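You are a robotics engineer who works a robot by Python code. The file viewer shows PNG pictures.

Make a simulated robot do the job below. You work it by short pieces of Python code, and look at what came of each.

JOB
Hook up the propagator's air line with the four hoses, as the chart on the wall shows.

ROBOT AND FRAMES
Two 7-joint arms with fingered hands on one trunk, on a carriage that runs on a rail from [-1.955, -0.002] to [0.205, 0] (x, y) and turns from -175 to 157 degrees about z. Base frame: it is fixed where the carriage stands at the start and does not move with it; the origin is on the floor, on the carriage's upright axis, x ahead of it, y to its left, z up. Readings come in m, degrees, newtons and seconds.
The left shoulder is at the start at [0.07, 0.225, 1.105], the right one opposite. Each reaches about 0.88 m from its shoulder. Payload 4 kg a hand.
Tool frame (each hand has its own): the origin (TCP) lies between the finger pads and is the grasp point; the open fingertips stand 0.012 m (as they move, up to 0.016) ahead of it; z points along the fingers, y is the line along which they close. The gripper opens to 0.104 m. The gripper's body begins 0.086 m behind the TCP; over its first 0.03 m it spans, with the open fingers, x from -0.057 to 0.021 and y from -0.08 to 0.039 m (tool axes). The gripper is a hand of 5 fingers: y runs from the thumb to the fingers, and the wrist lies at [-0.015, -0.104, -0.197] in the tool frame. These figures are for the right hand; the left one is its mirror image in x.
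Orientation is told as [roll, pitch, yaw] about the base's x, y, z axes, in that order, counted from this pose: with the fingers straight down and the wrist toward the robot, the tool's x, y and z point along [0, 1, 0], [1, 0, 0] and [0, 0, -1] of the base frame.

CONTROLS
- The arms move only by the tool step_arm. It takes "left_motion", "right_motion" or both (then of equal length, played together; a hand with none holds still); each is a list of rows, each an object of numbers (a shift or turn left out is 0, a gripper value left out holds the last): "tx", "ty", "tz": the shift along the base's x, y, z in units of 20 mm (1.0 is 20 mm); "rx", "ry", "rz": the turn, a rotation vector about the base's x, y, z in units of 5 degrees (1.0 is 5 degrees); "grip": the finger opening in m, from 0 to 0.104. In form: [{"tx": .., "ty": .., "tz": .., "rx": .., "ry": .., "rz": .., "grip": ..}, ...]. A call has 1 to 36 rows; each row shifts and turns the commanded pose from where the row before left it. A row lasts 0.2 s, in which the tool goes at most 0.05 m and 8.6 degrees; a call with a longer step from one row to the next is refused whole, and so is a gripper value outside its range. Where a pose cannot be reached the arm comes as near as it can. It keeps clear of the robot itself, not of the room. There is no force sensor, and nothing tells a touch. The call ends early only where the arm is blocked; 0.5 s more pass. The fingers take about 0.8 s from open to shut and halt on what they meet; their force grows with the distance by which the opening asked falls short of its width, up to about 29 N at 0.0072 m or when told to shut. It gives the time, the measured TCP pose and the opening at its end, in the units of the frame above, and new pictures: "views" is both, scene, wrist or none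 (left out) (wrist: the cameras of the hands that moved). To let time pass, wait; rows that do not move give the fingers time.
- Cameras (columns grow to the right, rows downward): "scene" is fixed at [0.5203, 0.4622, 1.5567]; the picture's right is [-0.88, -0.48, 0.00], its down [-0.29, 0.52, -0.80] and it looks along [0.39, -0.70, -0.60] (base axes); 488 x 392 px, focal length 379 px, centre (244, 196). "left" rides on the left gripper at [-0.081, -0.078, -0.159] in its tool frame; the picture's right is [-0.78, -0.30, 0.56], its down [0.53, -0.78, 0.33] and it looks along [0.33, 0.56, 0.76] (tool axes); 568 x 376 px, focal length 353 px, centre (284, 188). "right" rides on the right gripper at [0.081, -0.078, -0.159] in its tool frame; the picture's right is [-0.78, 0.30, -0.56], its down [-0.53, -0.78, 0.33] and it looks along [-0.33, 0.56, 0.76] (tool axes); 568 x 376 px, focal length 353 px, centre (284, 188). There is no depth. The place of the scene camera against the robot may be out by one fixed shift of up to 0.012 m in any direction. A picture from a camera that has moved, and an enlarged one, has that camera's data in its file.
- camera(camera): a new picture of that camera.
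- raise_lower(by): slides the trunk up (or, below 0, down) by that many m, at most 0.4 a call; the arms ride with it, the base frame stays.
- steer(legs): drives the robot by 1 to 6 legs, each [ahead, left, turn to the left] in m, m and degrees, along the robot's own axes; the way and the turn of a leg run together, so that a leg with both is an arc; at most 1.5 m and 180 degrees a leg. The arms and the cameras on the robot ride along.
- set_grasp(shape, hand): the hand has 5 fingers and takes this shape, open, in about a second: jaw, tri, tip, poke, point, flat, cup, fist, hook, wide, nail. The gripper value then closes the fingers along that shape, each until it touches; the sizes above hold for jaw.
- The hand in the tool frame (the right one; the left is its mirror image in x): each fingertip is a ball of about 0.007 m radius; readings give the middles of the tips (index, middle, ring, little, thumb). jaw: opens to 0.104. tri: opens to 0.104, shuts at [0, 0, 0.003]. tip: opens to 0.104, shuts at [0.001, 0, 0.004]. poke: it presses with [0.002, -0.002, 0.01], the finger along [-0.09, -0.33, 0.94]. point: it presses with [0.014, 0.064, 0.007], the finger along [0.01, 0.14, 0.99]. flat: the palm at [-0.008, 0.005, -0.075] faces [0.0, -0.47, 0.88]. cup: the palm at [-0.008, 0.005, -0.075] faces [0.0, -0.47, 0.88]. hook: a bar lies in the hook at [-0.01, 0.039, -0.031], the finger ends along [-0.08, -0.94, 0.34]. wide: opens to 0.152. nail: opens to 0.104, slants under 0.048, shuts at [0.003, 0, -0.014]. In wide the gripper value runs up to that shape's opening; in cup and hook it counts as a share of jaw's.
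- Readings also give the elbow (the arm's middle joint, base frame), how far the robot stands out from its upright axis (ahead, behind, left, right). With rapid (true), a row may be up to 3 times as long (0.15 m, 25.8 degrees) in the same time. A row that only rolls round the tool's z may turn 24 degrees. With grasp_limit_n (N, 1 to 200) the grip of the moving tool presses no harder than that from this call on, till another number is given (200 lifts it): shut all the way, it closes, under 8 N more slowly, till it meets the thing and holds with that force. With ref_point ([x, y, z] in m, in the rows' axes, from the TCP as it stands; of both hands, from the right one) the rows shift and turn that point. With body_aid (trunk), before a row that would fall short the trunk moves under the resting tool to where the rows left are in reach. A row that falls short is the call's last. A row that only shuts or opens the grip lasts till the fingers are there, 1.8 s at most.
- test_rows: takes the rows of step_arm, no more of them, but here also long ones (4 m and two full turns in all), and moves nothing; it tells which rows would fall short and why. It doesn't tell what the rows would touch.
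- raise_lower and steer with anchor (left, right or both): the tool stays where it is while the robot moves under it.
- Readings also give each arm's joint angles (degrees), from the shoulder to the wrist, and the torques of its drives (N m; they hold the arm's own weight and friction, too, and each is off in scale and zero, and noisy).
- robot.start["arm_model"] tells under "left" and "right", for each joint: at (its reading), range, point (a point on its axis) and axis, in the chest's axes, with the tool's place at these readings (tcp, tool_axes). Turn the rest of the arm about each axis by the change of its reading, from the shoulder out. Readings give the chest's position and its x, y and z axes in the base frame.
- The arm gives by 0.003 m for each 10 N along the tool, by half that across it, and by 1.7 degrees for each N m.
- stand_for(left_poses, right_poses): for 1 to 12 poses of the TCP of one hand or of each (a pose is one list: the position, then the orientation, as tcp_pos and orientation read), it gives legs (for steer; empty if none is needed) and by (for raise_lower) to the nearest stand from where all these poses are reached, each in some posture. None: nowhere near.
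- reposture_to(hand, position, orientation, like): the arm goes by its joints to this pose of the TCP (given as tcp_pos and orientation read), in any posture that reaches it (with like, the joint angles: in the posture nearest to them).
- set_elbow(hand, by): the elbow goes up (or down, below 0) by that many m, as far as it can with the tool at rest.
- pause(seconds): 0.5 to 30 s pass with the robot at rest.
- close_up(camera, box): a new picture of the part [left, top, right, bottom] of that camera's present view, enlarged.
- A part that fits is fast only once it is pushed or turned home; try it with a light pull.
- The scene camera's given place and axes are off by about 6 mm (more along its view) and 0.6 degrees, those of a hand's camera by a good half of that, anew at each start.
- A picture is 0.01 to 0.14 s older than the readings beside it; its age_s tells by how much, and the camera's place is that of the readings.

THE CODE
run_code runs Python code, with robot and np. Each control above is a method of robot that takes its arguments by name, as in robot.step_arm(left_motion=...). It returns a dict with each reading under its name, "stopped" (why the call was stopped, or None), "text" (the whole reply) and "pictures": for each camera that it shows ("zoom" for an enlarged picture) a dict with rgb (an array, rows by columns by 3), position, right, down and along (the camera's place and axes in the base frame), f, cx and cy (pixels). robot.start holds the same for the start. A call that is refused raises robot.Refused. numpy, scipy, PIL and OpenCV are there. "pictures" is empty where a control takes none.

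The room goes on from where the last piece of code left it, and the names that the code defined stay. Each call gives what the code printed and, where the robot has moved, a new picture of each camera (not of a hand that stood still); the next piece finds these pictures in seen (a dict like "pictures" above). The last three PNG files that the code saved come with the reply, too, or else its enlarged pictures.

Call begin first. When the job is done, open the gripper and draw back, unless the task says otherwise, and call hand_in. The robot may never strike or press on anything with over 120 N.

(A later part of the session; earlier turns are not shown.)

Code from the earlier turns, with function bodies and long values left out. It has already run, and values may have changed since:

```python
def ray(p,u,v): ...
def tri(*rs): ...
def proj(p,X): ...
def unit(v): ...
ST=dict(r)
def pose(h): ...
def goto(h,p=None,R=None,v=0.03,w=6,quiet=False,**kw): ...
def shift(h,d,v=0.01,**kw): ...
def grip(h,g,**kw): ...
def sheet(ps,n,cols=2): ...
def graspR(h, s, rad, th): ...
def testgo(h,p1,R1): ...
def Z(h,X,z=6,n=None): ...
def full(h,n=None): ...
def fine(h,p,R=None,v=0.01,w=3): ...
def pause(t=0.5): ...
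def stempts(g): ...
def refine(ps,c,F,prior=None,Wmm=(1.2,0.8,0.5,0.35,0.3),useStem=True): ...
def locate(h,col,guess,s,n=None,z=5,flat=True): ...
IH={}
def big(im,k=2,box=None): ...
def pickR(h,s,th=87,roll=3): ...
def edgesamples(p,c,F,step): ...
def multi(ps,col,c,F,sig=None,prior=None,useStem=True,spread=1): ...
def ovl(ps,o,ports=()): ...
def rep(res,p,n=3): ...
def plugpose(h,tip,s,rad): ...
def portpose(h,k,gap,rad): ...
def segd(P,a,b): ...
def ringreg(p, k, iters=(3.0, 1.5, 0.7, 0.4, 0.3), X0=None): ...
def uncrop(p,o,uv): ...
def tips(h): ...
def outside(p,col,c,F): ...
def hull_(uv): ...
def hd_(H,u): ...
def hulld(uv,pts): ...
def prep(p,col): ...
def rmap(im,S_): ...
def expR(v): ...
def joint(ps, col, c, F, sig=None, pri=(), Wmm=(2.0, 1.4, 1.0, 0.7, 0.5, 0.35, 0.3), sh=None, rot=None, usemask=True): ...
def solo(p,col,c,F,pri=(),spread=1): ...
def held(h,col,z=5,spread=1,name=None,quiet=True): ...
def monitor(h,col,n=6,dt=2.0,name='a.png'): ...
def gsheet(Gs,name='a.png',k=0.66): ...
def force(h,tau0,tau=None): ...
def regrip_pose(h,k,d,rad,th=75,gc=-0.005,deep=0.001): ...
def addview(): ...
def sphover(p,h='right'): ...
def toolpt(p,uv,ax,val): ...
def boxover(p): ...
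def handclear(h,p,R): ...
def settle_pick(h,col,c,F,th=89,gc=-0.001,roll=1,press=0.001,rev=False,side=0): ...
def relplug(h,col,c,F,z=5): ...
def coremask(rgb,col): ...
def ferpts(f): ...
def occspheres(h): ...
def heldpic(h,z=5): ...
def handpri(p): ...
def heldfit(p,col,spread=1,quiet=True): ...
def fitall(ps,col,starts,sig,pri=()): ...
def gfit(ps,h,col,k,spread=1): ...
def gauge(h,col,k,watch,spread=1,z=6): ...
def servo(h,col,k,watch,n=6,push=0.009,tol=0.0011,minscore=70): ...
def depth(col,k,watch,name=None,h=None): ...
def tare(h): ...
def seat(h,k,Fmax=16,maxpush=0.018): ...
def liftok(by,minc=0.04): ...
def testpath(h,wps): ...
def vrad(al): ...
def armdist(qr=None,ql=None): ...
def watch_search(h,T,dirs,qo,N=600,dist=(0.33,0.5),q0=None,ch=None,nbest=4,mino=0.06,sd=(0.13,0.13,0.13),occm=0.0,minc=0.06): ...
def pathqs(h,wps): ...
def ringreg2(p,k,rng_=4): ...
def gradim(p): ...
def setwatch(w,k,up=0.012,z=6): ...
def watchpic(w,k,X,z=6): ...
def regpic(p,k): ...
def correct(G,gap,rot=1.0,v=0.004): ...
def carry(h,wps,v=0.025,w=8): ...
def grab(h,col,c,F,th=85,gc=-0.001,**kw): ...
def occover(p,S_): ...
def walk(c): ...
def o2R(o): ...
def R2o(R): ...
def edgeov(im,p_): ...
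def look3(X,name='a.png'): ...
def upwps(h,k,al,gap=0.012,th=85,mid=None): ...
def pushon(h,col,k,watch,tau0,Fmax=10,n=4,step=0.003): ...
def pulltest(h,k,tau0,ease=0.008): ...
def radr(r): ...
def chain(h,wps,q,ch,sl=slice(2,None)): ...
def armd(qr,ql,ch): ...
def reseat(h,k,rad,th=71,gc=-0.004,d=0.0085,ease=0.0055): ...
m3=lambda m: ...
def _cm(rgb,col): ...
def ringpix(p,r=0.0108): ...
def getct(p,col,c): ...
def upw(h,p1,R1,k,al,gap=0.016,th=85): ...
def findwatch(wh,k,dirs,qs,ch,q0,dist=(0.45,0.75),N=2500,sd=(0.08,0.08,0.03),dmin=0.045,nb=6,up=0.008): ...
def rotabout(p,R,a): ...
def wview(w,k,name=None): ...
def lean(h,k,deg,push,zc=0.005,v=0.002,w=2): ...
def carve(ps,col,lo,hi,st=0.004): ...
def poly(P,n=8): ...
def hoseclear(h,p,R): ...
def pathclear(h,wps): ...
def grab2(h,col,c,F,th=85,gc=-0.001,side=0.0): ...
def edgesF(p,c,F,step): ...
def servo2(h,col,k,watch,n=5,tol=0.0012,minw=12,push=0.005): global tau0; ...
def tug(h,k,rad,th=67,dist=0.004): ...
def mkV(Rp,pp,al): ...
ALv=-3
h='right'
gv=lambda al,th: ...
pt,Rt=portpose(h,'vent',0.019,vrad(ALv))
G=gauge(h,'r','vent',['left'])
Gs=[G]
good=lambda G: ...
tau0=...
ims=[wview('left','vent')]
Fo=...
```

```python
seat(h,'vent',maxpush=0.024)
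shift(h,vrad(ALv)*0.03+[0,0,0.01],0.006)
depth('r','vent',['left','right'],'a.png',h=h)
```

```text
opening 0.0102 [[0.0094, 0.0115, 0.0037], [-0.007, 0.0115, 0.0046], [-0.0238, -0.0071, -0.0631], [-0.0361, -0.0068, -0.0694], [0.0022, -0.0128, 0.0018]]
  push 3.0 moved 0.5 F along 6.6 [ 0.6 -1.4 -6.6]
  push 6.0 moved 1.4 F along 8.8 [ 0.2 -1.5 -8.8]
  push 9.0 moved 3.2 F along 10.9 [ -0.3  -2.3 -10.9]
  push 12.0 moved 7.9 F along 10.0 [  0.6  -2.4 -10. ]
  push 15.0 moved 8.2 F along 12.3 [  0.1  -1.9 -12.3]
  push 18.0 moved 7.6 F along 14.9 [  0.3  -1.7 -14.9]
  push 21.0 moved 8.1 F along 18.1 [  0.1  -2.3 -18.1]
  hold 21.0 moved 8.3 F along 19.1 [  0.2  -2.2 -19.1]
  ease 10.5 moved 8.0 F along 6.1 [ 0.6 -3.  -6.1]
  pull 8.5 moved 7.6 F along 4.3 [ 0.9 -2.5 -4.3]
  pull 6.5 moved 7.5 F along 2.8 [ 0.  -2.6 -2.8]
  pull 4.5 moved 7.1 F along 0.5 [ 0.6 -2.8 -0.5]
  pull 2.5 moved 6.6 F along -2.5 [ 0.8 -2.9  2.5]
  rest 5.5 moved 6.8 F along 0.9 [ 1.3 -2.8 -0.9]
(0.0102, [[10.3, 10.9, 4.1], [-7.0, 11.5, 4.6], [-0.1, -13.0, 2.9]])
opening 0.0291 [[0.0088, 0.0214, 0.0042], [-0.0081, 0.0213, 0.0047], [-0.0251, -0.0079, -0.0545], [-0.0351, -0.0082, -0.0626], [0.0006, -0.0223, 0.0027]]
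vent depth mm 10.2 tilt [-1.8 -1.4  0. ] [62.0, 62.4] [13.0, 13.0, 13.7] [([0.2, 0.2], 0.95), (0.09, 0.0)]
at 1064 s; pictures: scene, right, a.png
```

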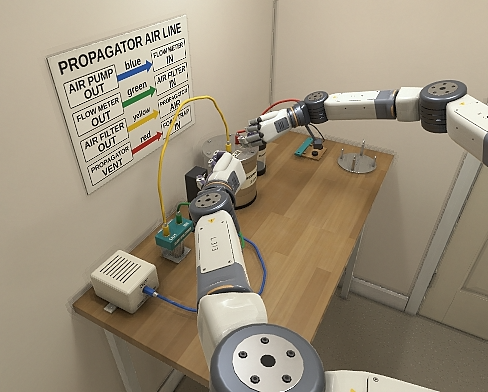

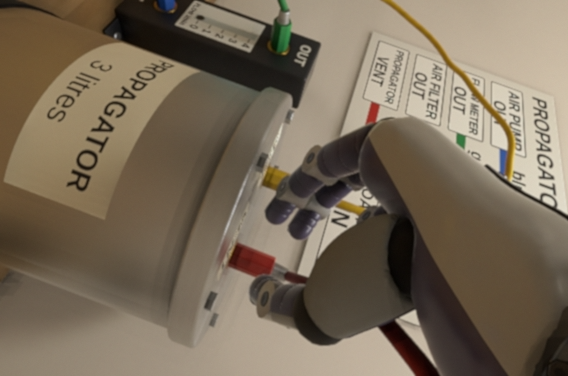

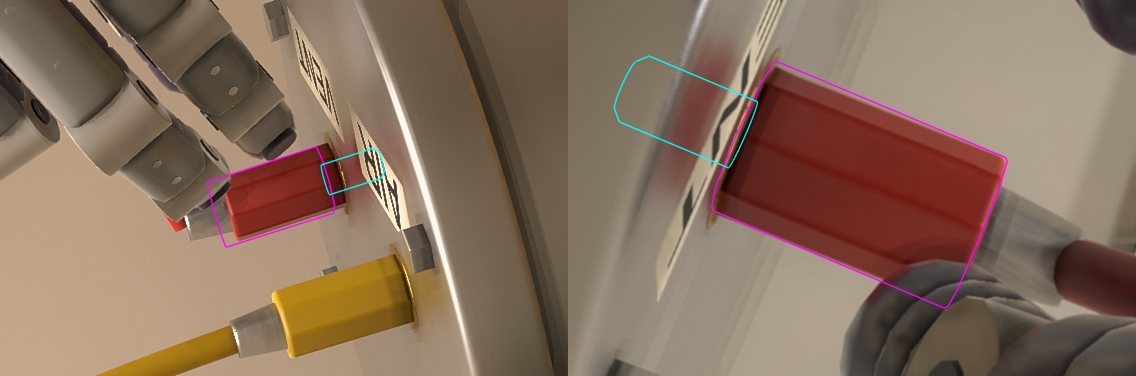

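```python
tug(h,'vent',vrad(ALv),th=65)
shift(h,vrad(ALv)*0.045+[0,0.005,0.012],0.006)
depth('r','vent',['left','right'],'a.png',h=h)
sheet([Z('scene',[0.92,-0.55,1.02],3.5),full('left'),full('right')],'b.png')
```

```text
right fine err mm [-0.7 -0.  -0.2] deg [ 0.1  0.1 -0. ]
opening 0.008 [[0.0103, 0.011, 0.0037], [-0.0086, 0.0111, 0.0039], [-0.0249, -0.0069, -0.061], [-0.0361, -0.0077, -0.066], [0.0007, -0.0133, 0.003]]
pull 2 moved 0.6 F 1.1
pull 4 moved 0.9 F 3.8
back -5.2
opening 0.0292 [[0.0088, 0.0211, 0.0039], [-0.0092, 0.0213, 0.0037], [-0.025, -0.0066, -0.0563], [-0.0369, -0.0084, -0.0614], [-0.0002, -0.0219, 0.0028]]
vent depth mm 13.0 tilt [-1. -0.  0.] [86.9, 87.4] [13.1, 10.3, 13.0] [([0.2, 0.2], 0.96), (0.16, 0.07)]
at 1075 s; pictures: scene, right, a.png, b.png
```

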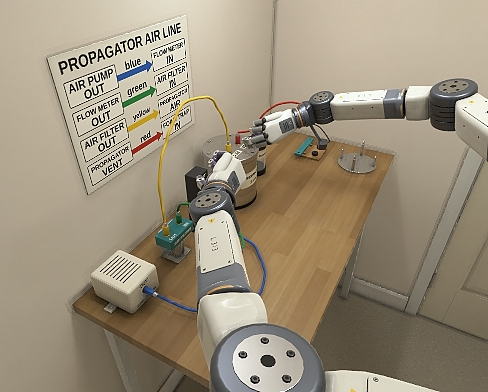

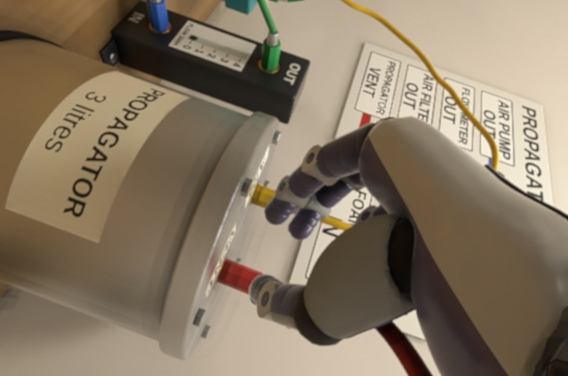

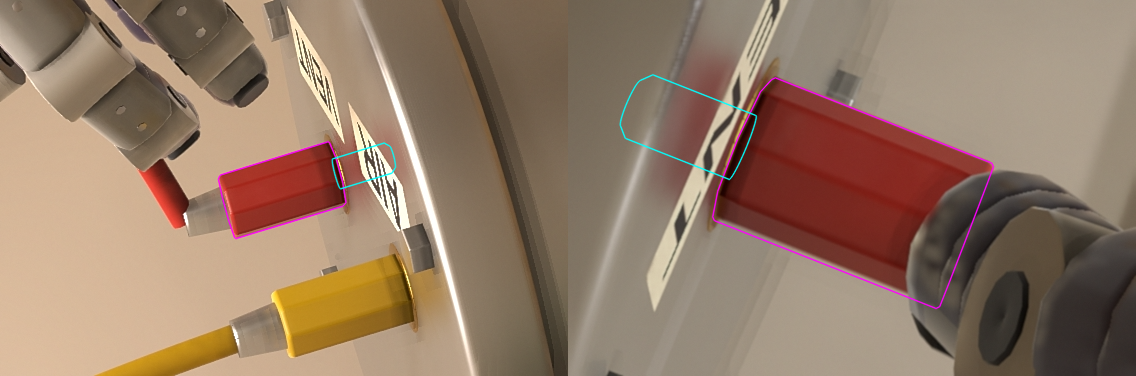

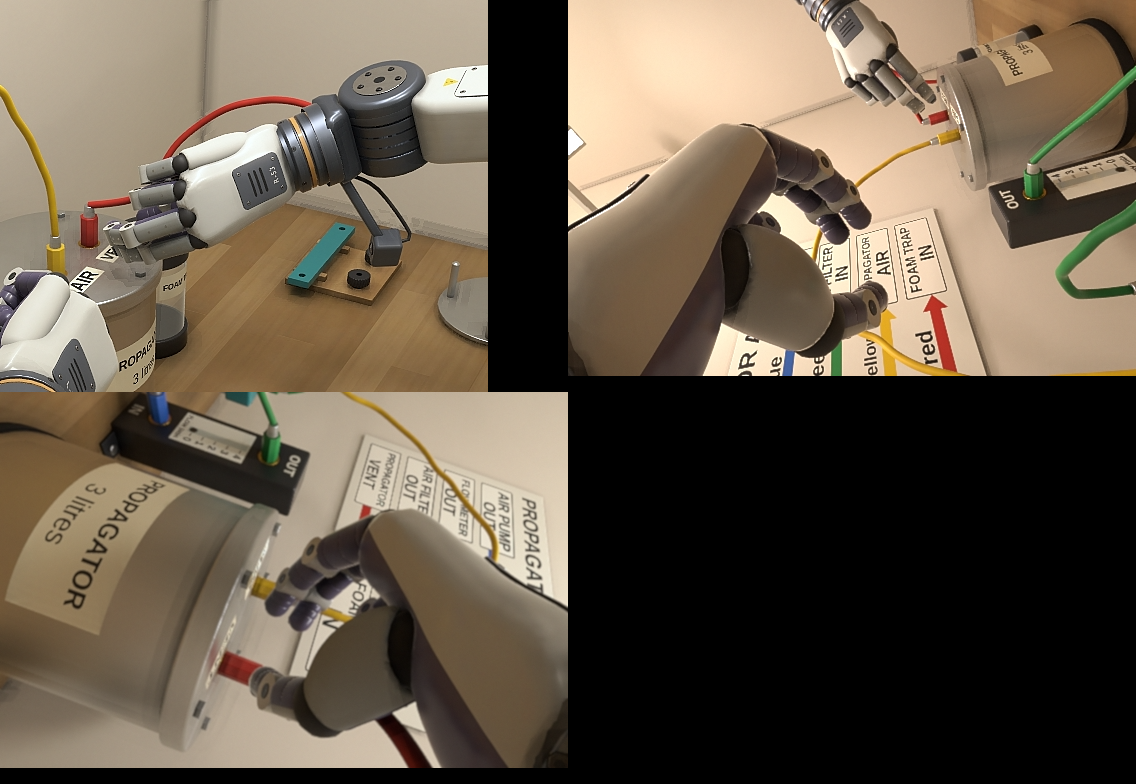

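```python
tp,R_=pose(h);wps=[(tp+[-0.05,0.025,0.005],R_),(tp+[-0.14,0.08,0.02],R_)]
print(testpath(h,wps),pathclear(h,[(tp,R_)]+wps),[armdist(qr=q) for q in pathqs(h,wps)[::3]])
carry(h,wps[:1],v=0.01);ims=[Z('scene',[0.92,-0.55,1.02],3.5)];carry(h,wps[1:],v=0.012)
sheet(ims+[Z('scene',[0.92,-0.55,1.02],3.5),full('left'),full('right')],'a.png')
```

```text
reach True 
    [  91.7   79.3 -105.8   80.   -13.8   27.7   24. ] 0.0028 40 (0.033, 'prop', 'tip')
    [ 87.2  92.8 -98.3 106.8 -38.2  16.6  47. ] 0.0028 37 (0.065, 'prop', 'tip')
(True, 0.033) [((42, 'y', 'mdip'), (16, 'prop', 'idip')), ((84, 'y', 'mdip'), (37, 'prop', 'idip'))] [0.243, 0.231, 0.221, 0.203, 0.185, 0.17]
  [0.9189, -0.4069, 1.0336] [  94.   79. -109.   80.  -11.   28.   22.] (0.151, 'prop', 'flange') (0.0292, [[8.8, 21.1, 3.9], [-9.2, 21.3, 3.7], [-0.2, -21.9, 2.8]])
  [0.8278, -0.3499, 1.0529] [ 100.   93. -109.  107.  -43.   17.   52.] (0.205, 'table', 'cam') (0.0292, [[8.8, 21.1, 3.9], [-9.2, 21.3, 3.7], [-0.2, -21.9, 2.8]])
at 1079 s; pictures: scene, right, a.png
```

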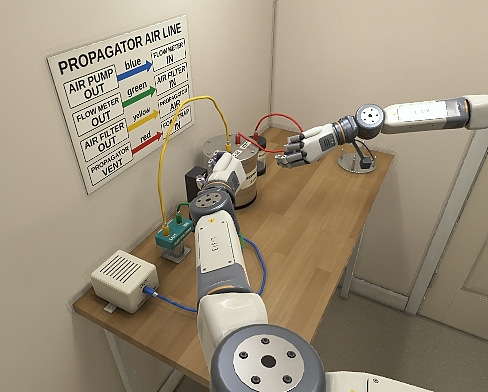

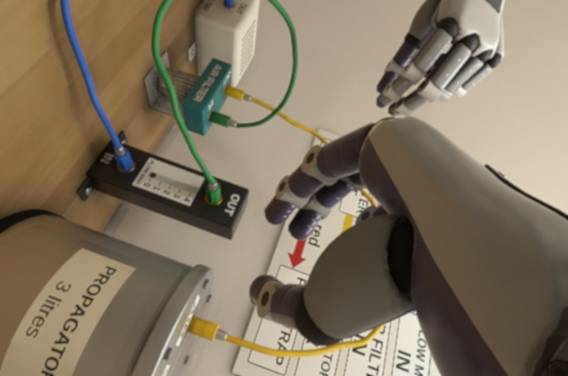

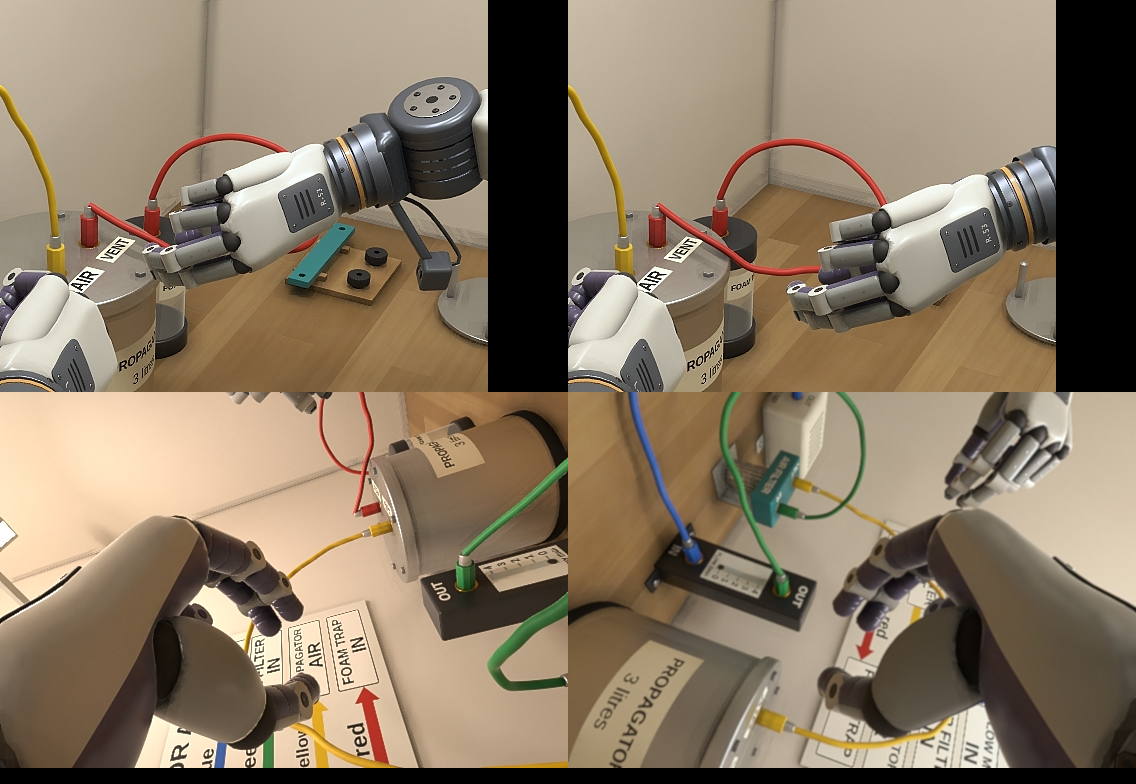

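```python
tp,R_=pose(h);wps=[(tp+[-0.07,0.0,0.05],R_),(np.array([0.70,-0.42,1.10]),gv(-25,45))]
print(testpath(h,wps),[armdist(qr=q) for q in pathqs(h,wps)[::3]]);carry(h,wps,v=0.02)
pS=Z('scene',[0.94,-0.54,1.0],3.5);pL=full('left');pR=full('right')
RH=carve([pS,pL],'r',(0.78,-0.72,0.83),(1.06,-0.42,1.15),0.003)
k_=np.unique(np.round(RH/0.025),axis=0,return_index=True)[1];print(len(RH));print(np.round(RH[k_]*1000).astype(int).tolist())
sheet([pS,pL,pR],'a.png')
```

```text
reach True 
    [ 94.2 105.7 -94.9 120.5 -57.3  23.8  69.6] 0.0028 23 (0.161, 'prop', 'tip')
    [ 75.6 114.6 -72.2 124.1 -77.4  35.3 115.1] 0.0028 20 (0.23, 'prop', 'tip')
(True, 0.161) [0.169, 0.177, 0.189, 0.212, 0.24, 0.27]
  [0.7585, -0.3505, 1.1047] [ 98. 106. -96. 120. -60.  26.  73.] (0.261, 'table', 'cam') (0.0292, [[8.8, 21.1, 3.9], [-9.2, 21.3, 3.7], [-0.2, -21.9, 2.8]])
  [0.6994, -0.4191, 1.0978] [ 85. 114. -79. 124. -80.  38. 116.] (0.324, 'wall2', 'upper') (0.0292, [[8.8, 21.1, 3.9], [-9.2, 21.3, 3.7], [-0.2, -21.9, 2.8]])
3297
[[876, -492, 986], [876, -495, 989], [876, -486, 986], [873, -477, 992], [888, -498, 983], [888, -486, 986], [888, -486, 989], [903, -462, 986], [888, -462, 992], [924, -720, 953], [921, -711, 956], [915, -477, 983], [915, -465, 989], [915, -462, 986], [915, -462, 989], [933, -435, 1001], [942, -465, 989], [939, -462, 989], [948, -438, 1031], [939, -435, 1004], [942, -426, 1037], [987, -516, 998], [975, -489, 1004], [975, -492, 1016], [966, -468, 1007], [963, -468, 1022], [963, -450, 1007], [963, -462, 1019], [963, -435, 1016], [1011, -618, 1019], [999, -591, 1028], [1008, -567, 1010], [996, -582, 1028], [1002, -546, 1010], [993, -561, 1031], [990, -522, 998], [990, -519, 1019], [990, -510, 998], [1008, -438, 1001], [990, -447, 1019], [1002, -429, 1010], [990, -435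, 1022], [1032, -624, 986], [1020, -618, 1010], [1014, -618, 1016], [1026, -600, 986], [1014, -594, 1010], [1014, -612, 1016], [1014, -585, 1007], [1014, -585, 1013], [1014, -561, 992], [1035, -492, 998], [1023, -471, 1007], [1020, -465, 1013], [1014, -450, 1001], [1014, -453, 1019], [1014, -435, 1001], [1014, -435, 1013], [1056, -720, 962], [1050, -720, 968], [1047, -708, 971], [1047, -663, 983], [1038, -642, 986], [1038, -639, 989], [1038, -636, 983], [1038, -636, 989], [1038, -612, 986], [1050, -516, 989], [1038, -498, 998], [1038, -486, 995], [1038, -462, 998]]
at 1082 s; pictures: scene, right, a.png
```

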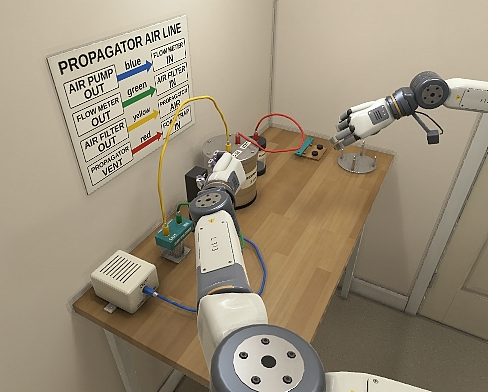

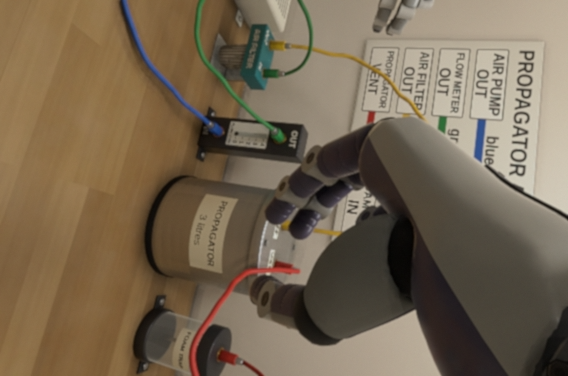

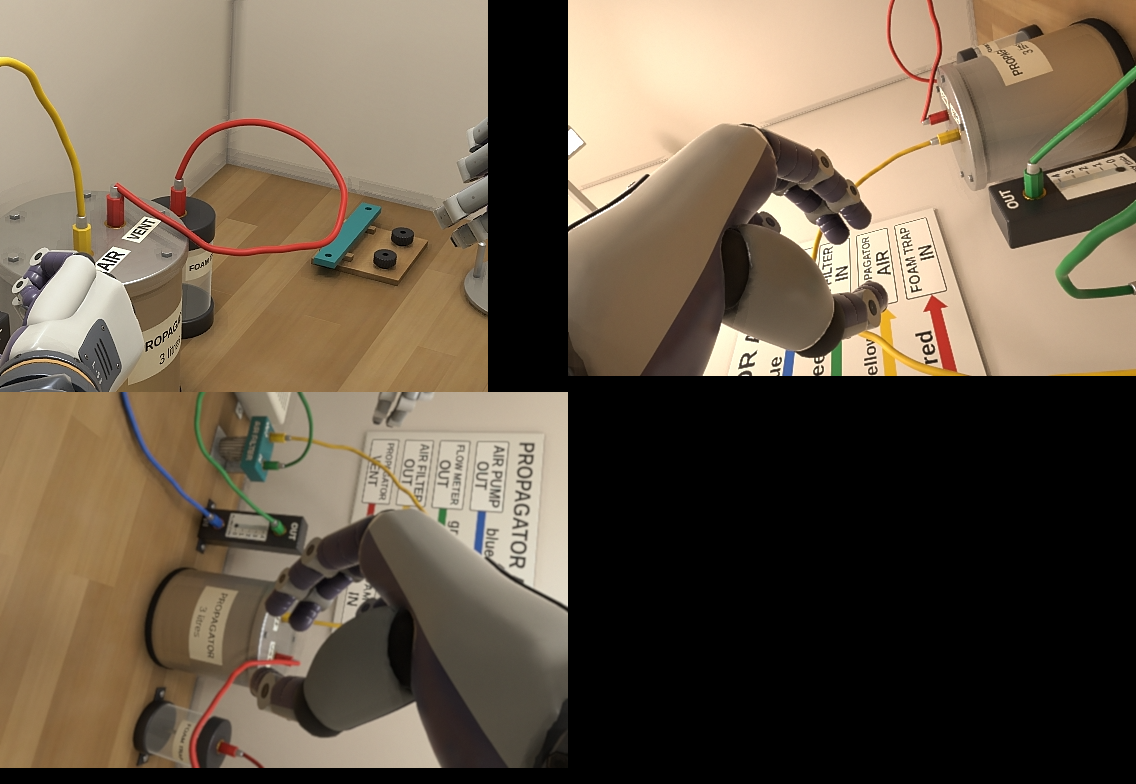

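```python
RH=carve([pS,pR],'r',(0.78,-0.62,0.9),(0.96,-0.42,1.05),0.002)
for y_ in np.arange(-0.44,-0.61,-0.015):
    s_=RH[np.abs(RH[:,1]-y_)<0.002]
    if len(s_):print(round(y_,3),np.round(np.median(s_,0),4),np.round(np.ptp(s_,axis=0),3),len(s_))
```

```text
-0.44 [ 0.921 -0.442  1.028] [0.146 0.002 0.05 ] 328
-0.455 [ 0.886 -0.455  1.   ] [0.128 0.002 0.042] 500
-0.47 [ 0.886 -0.47   0.994] [0.116 0.002 0.042] 425
-0.485 [ 0.891 -0.486  0.984] [0.122 0.002 0.042] 434
-0.5 [ 0.896 -0.5    0.976] [0.122 0.002 0.046] 428
-0.515 [ 0.897 -0.516  0.97 ] [0.124 0.002 0.09 ] 468
-0.53 [ 0.908 -0.53   0.958] [0.116 0.002 0.06 ] 395
-0.545 [ 0.93  -0.544  0.946] [0.114 0.002 0.07 ] 204
-0.56 [ 0.956 -0.56   0.931] [0.01  0.002 0.006] 12
at 1082 s; pictures: none, as the robot has not moved
```

```python
cS=poly([(150,212),(187,235),(215,250),(240,251),(270,249),(300,248),(322,244),(336,232),(343,210),(344,185)],12)
for u,v in[(270,270),(250,273),(236,282),(225,298),(212,318),(199,337),(193,355),(193,372)]:
    b=min((tri(ray(pR,u,v),ray(pS,*x)) for x in cS),key=lambda x:x[1][0]);print((u,v),np.round(b[0],4),b[1])
```

```text
(270, 270) [ 0.8111 -0.4348  1.0595] [0.0002, 0.0002]
(250, 273) [ 0.8188 -0.4414  1.0392] [0.0, 0.0]
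(236, 282) [ 0.9156 -0.462   0.9887] [0.0001, 0.0001]
(225, 298) [ 0.9255 -0.4841  0.9751] [0.0, 0.0]
(212, 318) [ 0.9484 -0.5153  0.9539] [0.0, 0.0]
(199, 337) [ 0.8503 -0.514   0.9895] [0.0, 0.0]
(193, 355) [ 0.8499 -0.5312  0.9878] [0.0001, 0.0001]
(193, 372) [ 0.8501 -0.5458  0.992 ] [0.0, 0.0]
at 1082 s; pictures: none, as the robot has not moved
```

```python
cL=poly([(357,119),(364,95),(370,72),(372,50),(370,28),(362,2),(355,-20)],14)
for u,v in[(250,273),(236,282),(225,298),(212,318),(199,337),(193,355)]:
    c_=[]
    for x in cS[::2]:
        X,e=tri(ray(pR,u,v),ray(pS,*x));c_.append((e[0]*2+np.linalg.norm(cL-proj(pL,X),axis=1).min()*0.5/353,X))
    b=min(c_,key=lambda x:x[0]);print((u,v),np.round(b[1],4),round(b[0],4),np.round(proj(pL,b[1])),np.round(proj(pS,b[1])))
```

```text
(250, 273) [ 0.9374 -0.4499  0.9957] 0.0022 [370.  57.] [202. 244.]
(236, 282) [ 0.9178 -0.4622  0.9879] 0.0014 [372.  38.] [229. 251.]
(225, 298) [ 0.8996 -0.4799  0.9856] 0.0014 [368.  20.] [256. 249.]
(212, 318) [ 0.8743 -0.4985  0.986 ] 0.0037 [361.  -3.] [292. 246.]
(199, 337) [ 0.8547 -0.5149  0.9864] 0.003 [355. -21.] [320. 243.]
(193, 355) [ 0.8549 -0.5323  0.9836] 0.0078 [355. -23.] [327. 238.]
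at 1082 s; pictures: none, as the robot has not moved
```

```python
XP=np.array([0.85,-0.54,0.989]);radP=unit([-0.6,0,0.8]);RP=graspR(h,[0,1,0],radP,90)
R2_=graspR(h,[0,1,0],[-0.8,0,0.6],90);R3_=graspR(h,[0.2,1,0],[-0.8,0.16,0.58],90)
wD=[(np.array([0.86,-0.535,1.08]),RP),(np.array([0.92,-0.525,1.165]),R2_),(np.array([1.0,-0.515,1.205]),R3_),(np.array([1.06,-0.51,1.20]),R3_)]
print(testpath(h,[(XP+radP*0.05,RP),(XP,RP)]+wD),pathclear(h,[(XP,RP)]+wD),[armdist(qr=q) for q in pathqs(h,[(XP+radP*0.05,RP),(XP,RP)]+wD)[::5]])
```

```text
reach True 
    [ 55.6 100.7 -76.1  95.6 -50.3  -4.9 145.6] 0.0028 22 (0.155, 'prop', 'ipip')
    [ 70.   93.3 -92.5  88.3 -63.5  -6.8 156.7] 0.0028 15 (0.117, 'prop', 'ipip')
    [ 17.3 101.2 -34.4  91.3   0.6  -3.2 101.2] 0.0028 45 (0.125, 'prop', 'ipip')
    [ 31.3  87.3 -29.8  84.7  12.9  -4.3  74.3] 0.0028 49 (0.155, 'prop', 'tip')
    [ 62.2  69.6 -45.5  74.2  18.3 -22.5  54.7] 0.0028 62 (0.127, 'wall', 'ipip')
    [ 72.7  58.4 -52.   56.   24.3 -16.8  43.6] 0.0028 54 (0.067, 'wall', 'ipip')
(True, 0.067) [((191, 'y', 'idip'), (111, 'prop', 'idip')), ((171, 'y', 'idip'), (138, 'prop', 'idip')), ((147, 'y', 'tip'), (117, 'wall', 'idip')), ((127, 'y', 'cam'), (57, 'wall', 'idip'))] [0.279, 0.31, 0.31, 0.31, 0.31, 0.31, 0.309, 0.275, 0.248, 0.243]
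at 1082 s; pictures: scene
```

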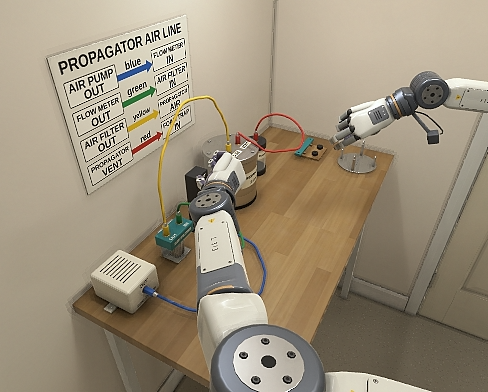

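```python
radP=unit([-0.94,0,0.34]);RP=graspR(h,[0,1,0],radP,90);R3_=graspR(h,[0.15,1,0],[-0.87,0.13,0.47],90)
wD=[(np.array([0.86,-0.535,1.08]),RP),(np.array([0.92,-0.525,1.165]),RP),(np.array([1.0,-0.515,1.205]),R3_),(np.array([1.06,-0.51,1.20]),R3_)]
w0=[(XP+radP*0.06,RP),(XP,RP)]
print(testpath(h,w0+wD),pathclear(h,[pose(h)]+w0+wD));print(np.round(np.array(pathqs(h,w0+wD))[::3,4:]).tolist())
```

```text
reach True 
    [ 161.4  140.  -145.    91.1  -11.7   19.9   58.2] 0.0032 2 (0.11, 'table', 'wrist')
    [ 168.   140.6 -145.    80.2  -19.8   22.9   60.3] 0.0731 2 (0.083, 'table', 'wrist')
    [ 168.   129.6 -145.    89.   -10.6   10.9   62.6] 0.0674 2 (0.119, 'table', 'wrist')
    [ 122.1   86.4 -136.6   83.6  101.3   31.3   -7.9] 0.1631 2 (0.16, 'prop', 'tip')
    [ 111.4   73.  -119.4   73.6  143.6   22.1  -45.4] 0.0028 20 (0.133, 'wall', 'ipip')
    [  98.9   61.9 -107.6   55.4  131.4   17.4  -32.9] 0.0028 25 (0.073, 'wall', 'ipip')
(True, 0.073) [((253, 'y', 'idip'), (108, 'table', 'wrist')), ((210, 'y', 'idip'), (84, 'table', 'wrist')), ((201, 'y', 'idip'), (84, 'table', 'wrist')), ((175, 'y', 'idip'), (143, 'prop', 'tip')), ((147, 'y', 'tip'), (120, 'wall', 'idip')), ((125, 'y', 'cam'), (60, 'wall', 'idip'))]
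[[-71.0, 28.0, 109.0], [-34.0, 16.0, 77.0], [-18.0, 19.0, 63.0], [-21.0, 22.0, 65.0], [-22.0, 22.0, 64.0], [-20.0, 23.0, 60.0], [-18.0, 18.0, 62.0], [-13.0, 14.0, 62.0], [-3.0, 10.0, 56.0], [45.0, 8.0, 17.0], [100.0, 32.0, -8.0], [109.0, 27.0, -17.0], [126.0, 22.0, -34.0], [146.0, 20.0, -53.0], [143.0, 18.0, -50.0], [138.0, 16.0, -46.0]]
at 1082 s; pictures: scene
```

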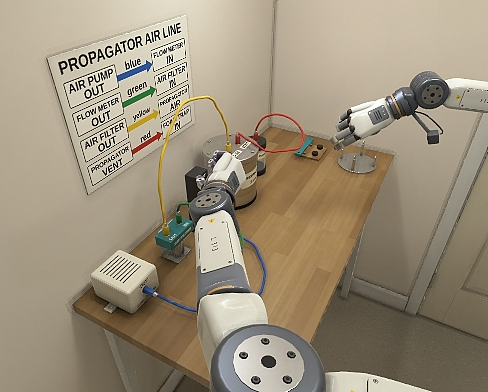

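```python
radP=unit([-0.6,0,0.8]);RP=graspR(h,[0,1,0],radP,90);R2_=graspR(h,[0,1,0],[-0.8,0,0.6],90);R3_=graspR(h,[0.1,1,0],[-0.82,0.08,0.56],90)
wD=[(np.array([0.86,-0.535,1.08]),RP),(np.array([0.92,-0.525,1.165]),R2_),(np.array([1.0,-0.515,1.205]),R3_),(np.array([1.06,-0.51,1.20]),R3_)]
w0=[(XP+radP*0.07,RP)]
for w_ in w0+wD+wD[-2::-1]+w0:
    assert testgo(h,*w_)[0];carry(h,[w_],v=0.015,w=4);print('    elbow',ST['right_elbow'],armdist())
pR=Z(h,XP,2);pS=Z('scene',XP,5);sheet([pR,pS,full('left')],'a.png')
```

```text
[0.8082, -0.5409, 1.0463] [ 53. 102. -76.  97. -62.  -7. 158.] (0.237, 'misc', 'flange') (0.0292, [[8.8, 21.1, 3.9], [-9.2, 21.3, 3.7], [-0.2, -21.9, 2.8]])
    elbow [0.3118, -0.5529, 1.2647] 0.31
  [0.859, -0.5352, 1.0801] [ 19.  99. -38.  90. -38.  -4. 138.] (0.257, 'prop', 'flange') (0.0292, [[8.8, 21.1, 3.9], [-9.2, 21.3, 3.7], [-0.2, -21.9, 2.8]])
    elbow [0.3533, -0.5468, 1.2733] 0.31
  [0.9214, -0.5262, 1.1632] [ 28.  86. -30.  84. -19.  -5. 107.] (0.25, 'prop', 'flange') (0.0292, [[8.8, 21.1, 3.9], [-9.2, 21.3, 3.7], [-0.2, -21.9, 2.8]])
    elbow [0.3843, -0.5436, 1.2132] 0.307
  [0.9999, -0.5137, 1.2033] [ 71.  73. -64.  71.   6. -11.  75.] (0.228, 'prop', 'flange') (0.0292, [[8.8, 21.1, 3.9], [-9.2, 21.3, 3.7], [-0.2, -21.9, 2.8]])
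    elbow [0.4561, -0.515, 1.2014] 0.263
  [1.0606, -0.5102, 1.2011] [ 79.  62. -71.  52.  10.  -4.  70.] (0.192, 'wall', 'flange') (0.0292, [[8.8, 21.1, 3.9], [-9.2, 21.3, 3.7], [-0.2, -21.9, 2.8]])
    elbow [0.5192, -0.4732, 1.1995] 0.257
  [0.9975, -0.514, 1.2071] [ 70.  74. -63.  72.   8. -11.  73.] (0.229, 'prop', 'flange') (0.0292, [[8.8, 21.1, 3.9], [-9.2, 21.3, 3.7], [-0.2, -21.9, 2.8]])
    elbow [0.4555, -0.5138, 1.1987] 0.264
  [0.9223, -0.5253, 1.163] [ 24.  85. -25.  84. -16.  -4. 102.] (0.248, 'prop', 'flange') (0.0292, [[8.8, 21.1, 3.9], [-9.2, 21.3, 3.7], [-0.2, -21.9, 2.8]])
    elbow [0.3835, -0.5438, 1.2056] 0.306
  [0.8595, -0.536, 1.0809] [ 14. 100. -34.  91. -38.  -5. 139.] (0.258, 'prop', 'flange') (0.0292, [[8.8, 21.1, 3.9], [-9.2, 21.3, 3.7], [-0.2, -21.9, 2.8]])
    elbow [0.3534, -0.5436, 1.282] 0.31
  [0.8086, -0.5392, 1.0456] [ 49. 103. -72.  98. -56.  -8. 153.] (0.237, 'misc', 'flange') (0.0292, [[8.8, 21.1, 3.9], [-9.2, 21.3, 3.7], [-0.2, -21.9, 2.8]])
    elbow [0.3104, -0.5491, 1.2636] 0.31
at 1099 s; pictures: scene, right, a.png
```

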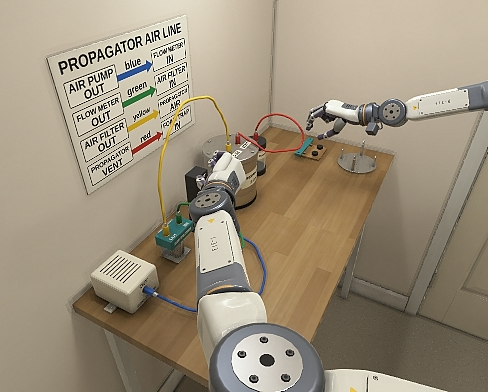

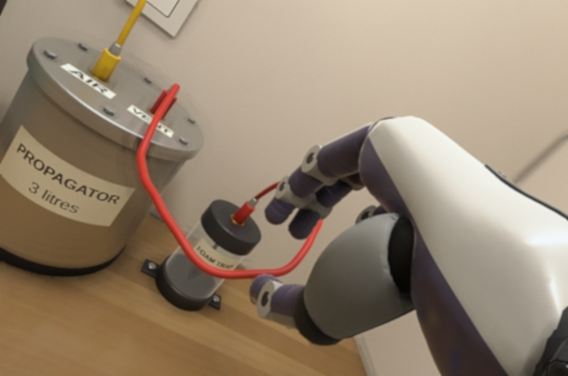

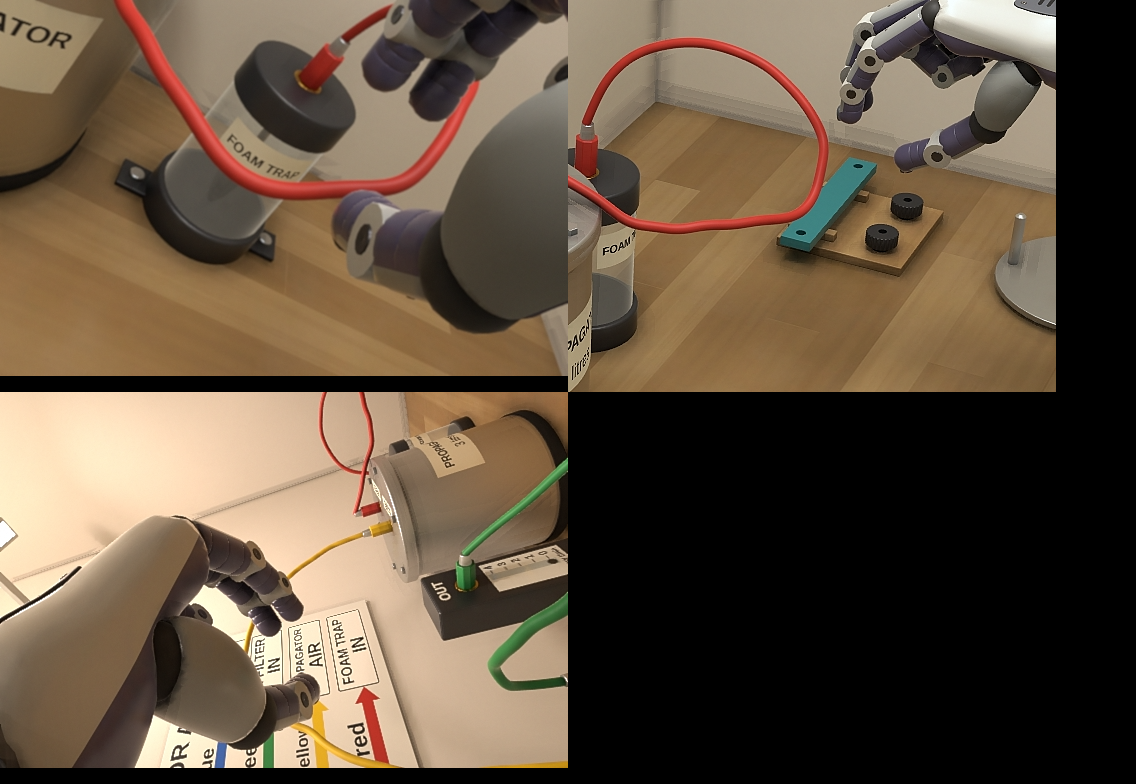

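```python
cS=poly([(150,224),(182,219),(210,218),(228,214),(240,203),(250,180),(254,150),(249,122),(236,100)],14)
PP=[]
for u,v in[(240,173),(275,190),(310,190),(350,188),(400,184)]:
    b=min((tri(ray(pR,u,v),ray(pS,*x)) for x in cS),key=lambda x:x[1][0]);print((u,v),np.round(b[0],4),b[1],np.round(proj(pS,b[0])));PP.append(b[0])
```

```text
(240, 173) [ 0.8672 -0.5301  0.9739] [0.0, 0.0] [210. 218.]
(275, 190) [ 0.8512 -0.5386  0.9858] [0.0, 0.0] [241. 201.]
(310, 190) [ 0.8512 -0.5485  0.9924] [0.0001, 0.0001] [248. 185.]
(350, 188) [ 0.854  -0.5609  0.9993] [0.0001, 0.0001] [252. 166.]
(400, 184) [ 0.8614 -0.5789  1.0066] [0.0002, 0.0002] [252. 141.]
at 1099 s; pictures: none, as the robot has not moved
```

```python
XP=np.array([0.8518,-0.552,0.9944]);RP2=graspR(h,[-0.08,0.92,-0.36],radP,90);rad2=-RP2[:,2]
pP=XP-RP2@[0,0,0.003];print(testpath(h,[(pP+rad2*0.03,RP2),(pP,RP2)]+wD))
carry(h,[(pP+rad2*0.03,RP2)],v=0.01,w=3);fine(h,pP,RP2,v=0.005);pa_=Z(h,XP,3)
grip(h,0.0,grasp_limit_n=8);pause(0.5)
sheet([pa_,Z(h,XP,3),Z('scene',XP,5)],'a.png')
```

```text
reach True 
    [ 46.8  97.6 -71.2  94.7 -56.9 -11.7 130.4] 0.0028 28 (0.136, 'prop', 'ipip')
    [ 49.1  92.9 -74.   88.7 -65.8 -11.3 137.9] 0.0028 34 (0.117, 'prop', 'ipip')
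    [ 18.1  99.3 -35.4  90.6  -3.   -3.6 103.2] 0.0028 43 (0.125, 'prop', 'ipip')
    [ 30.7  86.5 -30.4  84.1  -4.2  -3.9  90.9] 0.0028 50 (0.155, 'prop', 'tip')
    [ 71.6  72.7 -62.3  70.7  16.5 -11.3  64.4] 0.0028 64 (0.129, 'wall', 'ipip')
    [ 82.   61.1 -73.3  52.   23.1  -4.7  57.8] 0.0028 50 (0.069, 'wall', 'ipip')
(True, 0.069)
  [0.8313, -0.5451, 1.0175] [ 44.  98. -70.  94. -61. -13. 135.] (0.217, 'misc', 'wrist') (0.0292, [[8.8, 21.1, 3.9], [-9.2, 21.3, 3.7], [-0.2, -21.9, 2.8]])
right fine err mm [-1.6  1.2 -0.4] deg [ 0.  -0.  -0.3]
opening 0.0001 [[0.01, 0.0035, 0.0043], [-0.0072, 0.0046, 0.0053], [-0.025, -0.0066, -0.0563], [-0.0369, -0.0084, -0.0614], [0.0014, -0.0146, 0.0036]]
at 1105 s; pictures: scene, right, a.png
```

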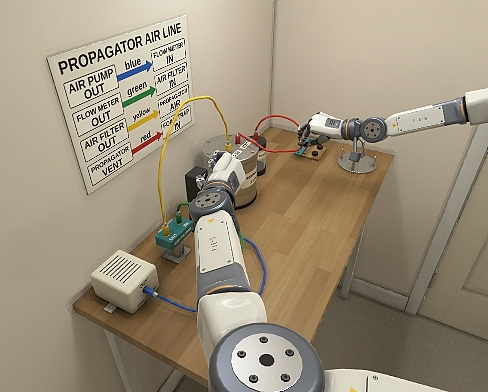

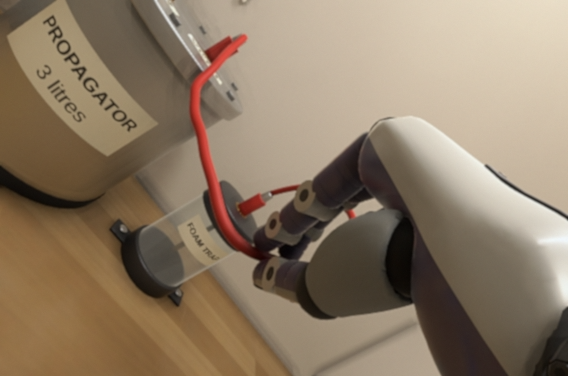

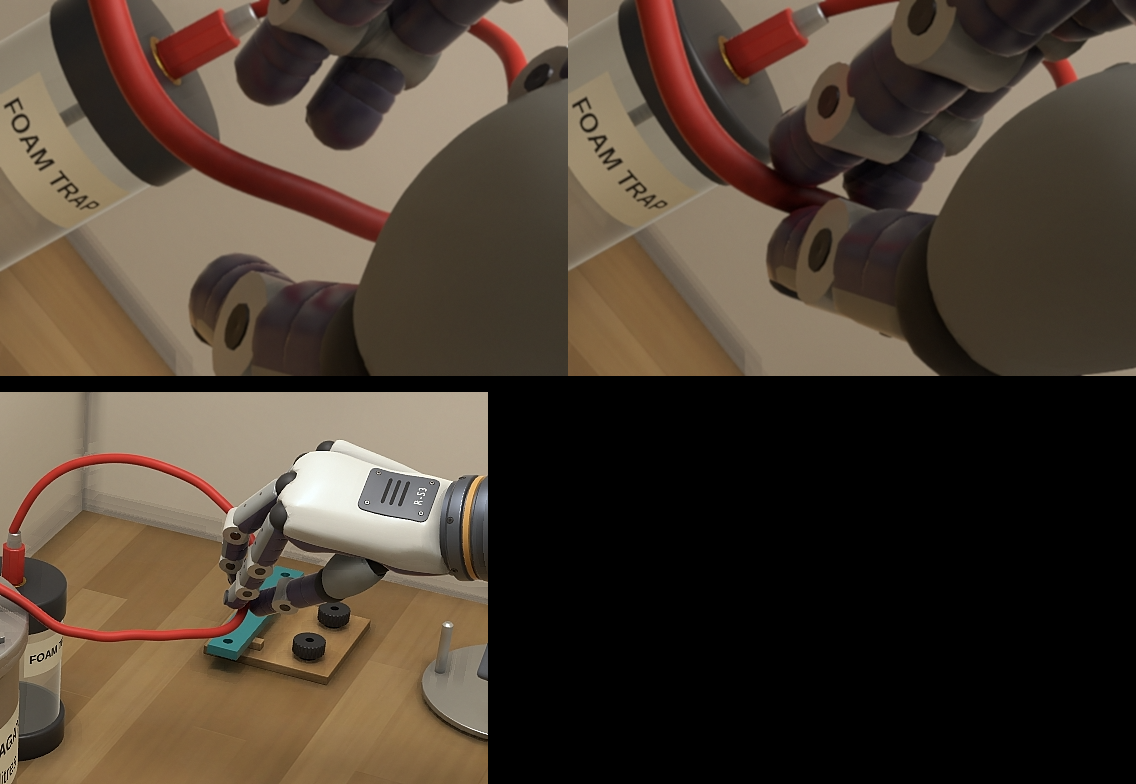

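```python
R4_=graspR(h,[0.05,0.97,0.2],[-0.82,0.08,0.56],90)
wD=[(np.array([0.86,-0.54,1.07]),RP),(np.array([0.92,-0.53,1.15]),R2_),(np.array([1.0,-0.52,1.187]),R3_),(np.array([1.065,-0.52,1.18]),R3_)]
ims=[]
for w_ in wD:
    assert testgo(h,*w_)[0];carry(h,[w_],v=0.008,w=3);ims.append(Z('scene',[0.98,-0.52,1.08],3.2))
sheet(ims+[full('left'),full('right')],'a.png',3)
```

```text
[0.8614, -0.5394, 1.0696] [ 17. 100. -36.  90. -22.  -3. 122.] (0.252, 'prop', 'flange') (0.0001, [[9.4, 3.5, 3.8], [-7.4, 6.0, 6.8], [1.3, -13.5, 5.0]])
  [0.9191, -0.5312, 1.15] [ 32.  87. -33.  83. -38.  -3. 126.] (0.243, 'prop', 'flange') (0.0001, [[9.4, 3.5, 3.8], [-8.4, 5.8, 5.1], [1.3, -13.5, 5.0]])
  [1.0003, -0.5213, 1.1882] [ 78.  74. -73.  70.   0. -10.  84.] (0.215, 'prop', 'flange') (0.0001, [[9.4, 3.5, 3.8], [-8.4, 5.8, 5.1], [1.3, -13.5, 5.0]])
  [1.0648, -0.5197, 1.181] [ 81.  60. -74.  49.   0.  -2.  81.] (0.184, 'prop', 'flange') (0.0001, [[9.4, 3.5, 3.8], [-8.0, 4.7, 4.8], [1.3, -13.5, 5.0]])
at 1116 s; pictures: scene, right, a.png
```

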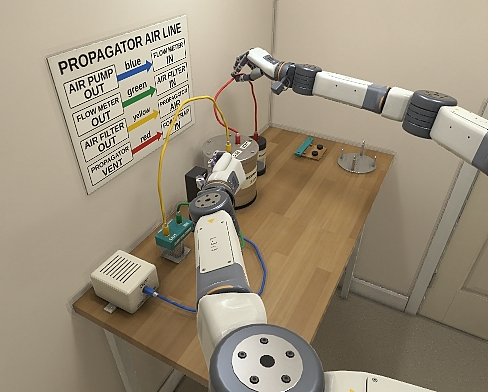

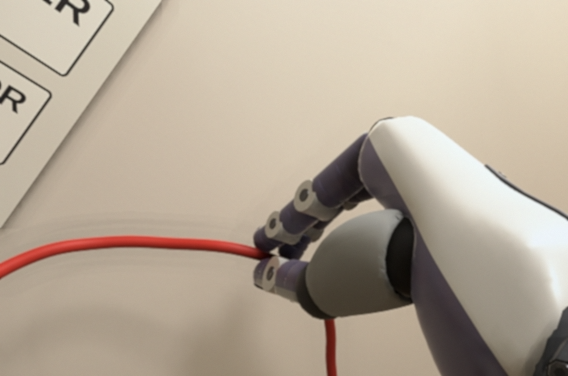

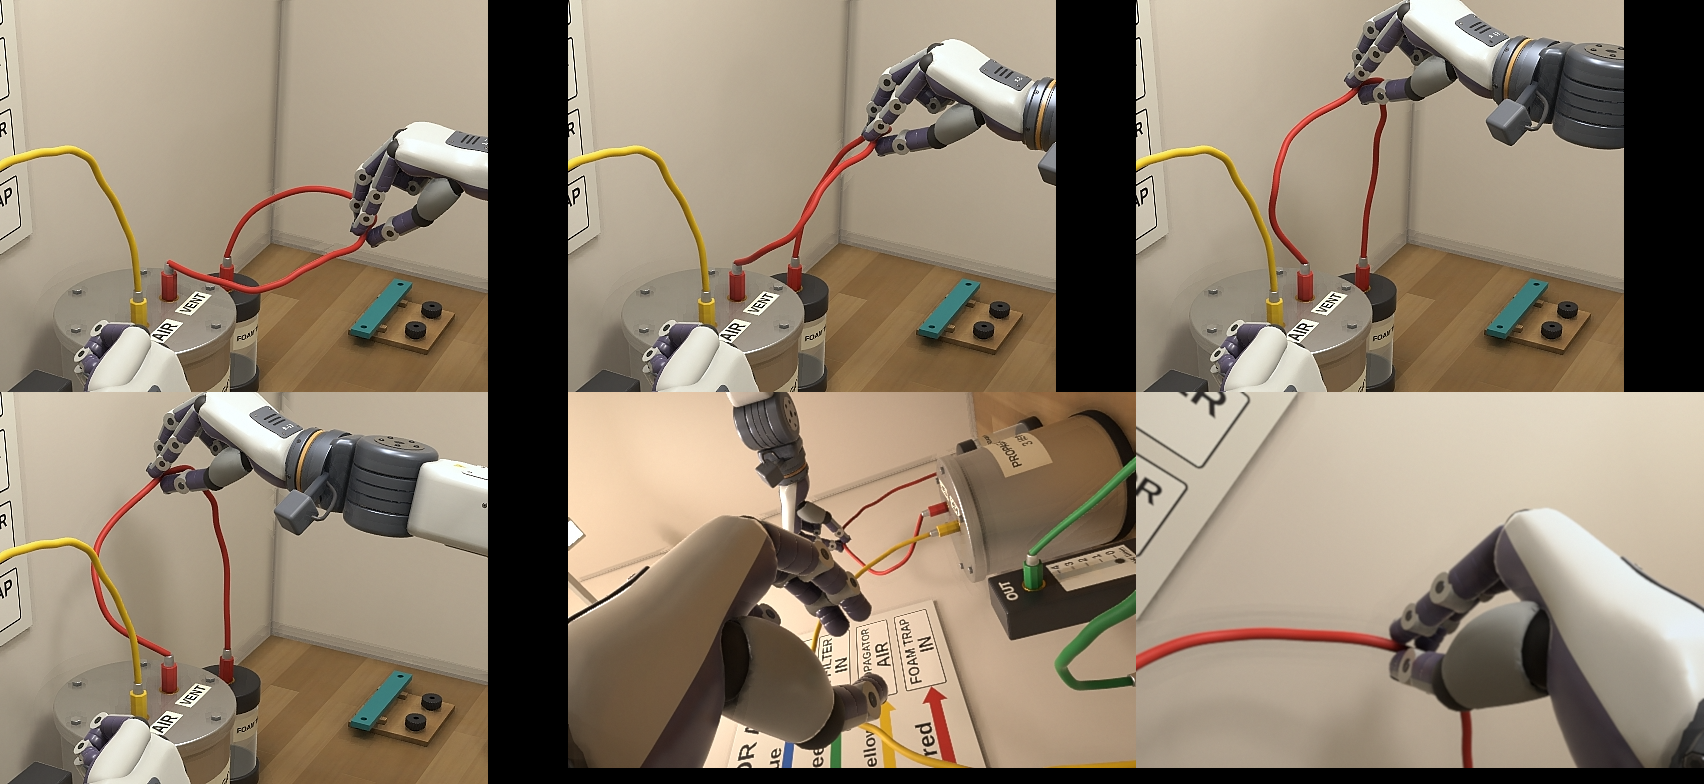

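```python
w_=(np.array([1.085,-0.52,1.19]),R3_);print(handclear(h,*w_),testgo(h,*w_)[0]);carry(h,[w_],v=0.005)
grip(h,0.04,grasp_limit_n=200);pause(1.0);ims=[Z('scene',[0.98,-0.52,1.1],3.2)]
tp,R_=pose(h);carry(h,[(tp-R_[:,2]*0.06,R_)],v=0.006);pause(2);ims+=[Z('scene',[0.98,-0.52,1.1],3.2),full('left'),full('right')];sheet(ims,'a.png')
```

```text
[(33, 'wall', 'idip'), (168, 'prop', 'tip'), (227, 'trap', 'tip')] True
  [1.0836, -0.5194, 1.19] [ 87.  55. -81.  39.   2.   3.  82.] (0.166, 'wall', 'flange') (0.0001, [[9.4, 3.5, 3.8], [-8.0, 4.7, 4.8], [1.3, -13.5, 5.0]])
opening 0.0396 [[0.0091, 0.0273, 0.0038], [-0.008, 0.0275, 0.0036], [-0.0248, -0.0076, -0.0559], [-0.0365, -0.0093, -0.062], [0.0001, -0.0284, 0.0033]]
  [1.0359, -0.5151, 1.2231] [ 96.  67. -93.  60.   8.  -6.  83.] (0.214, 'wall', 'flange') (0.0396, [[9.1, 27.3, 3.8], [-8.0, 27.5, 3.6], [0.1, -28.4, 3.3]])
at 1124 s; pictures: scene, right, a.png
```

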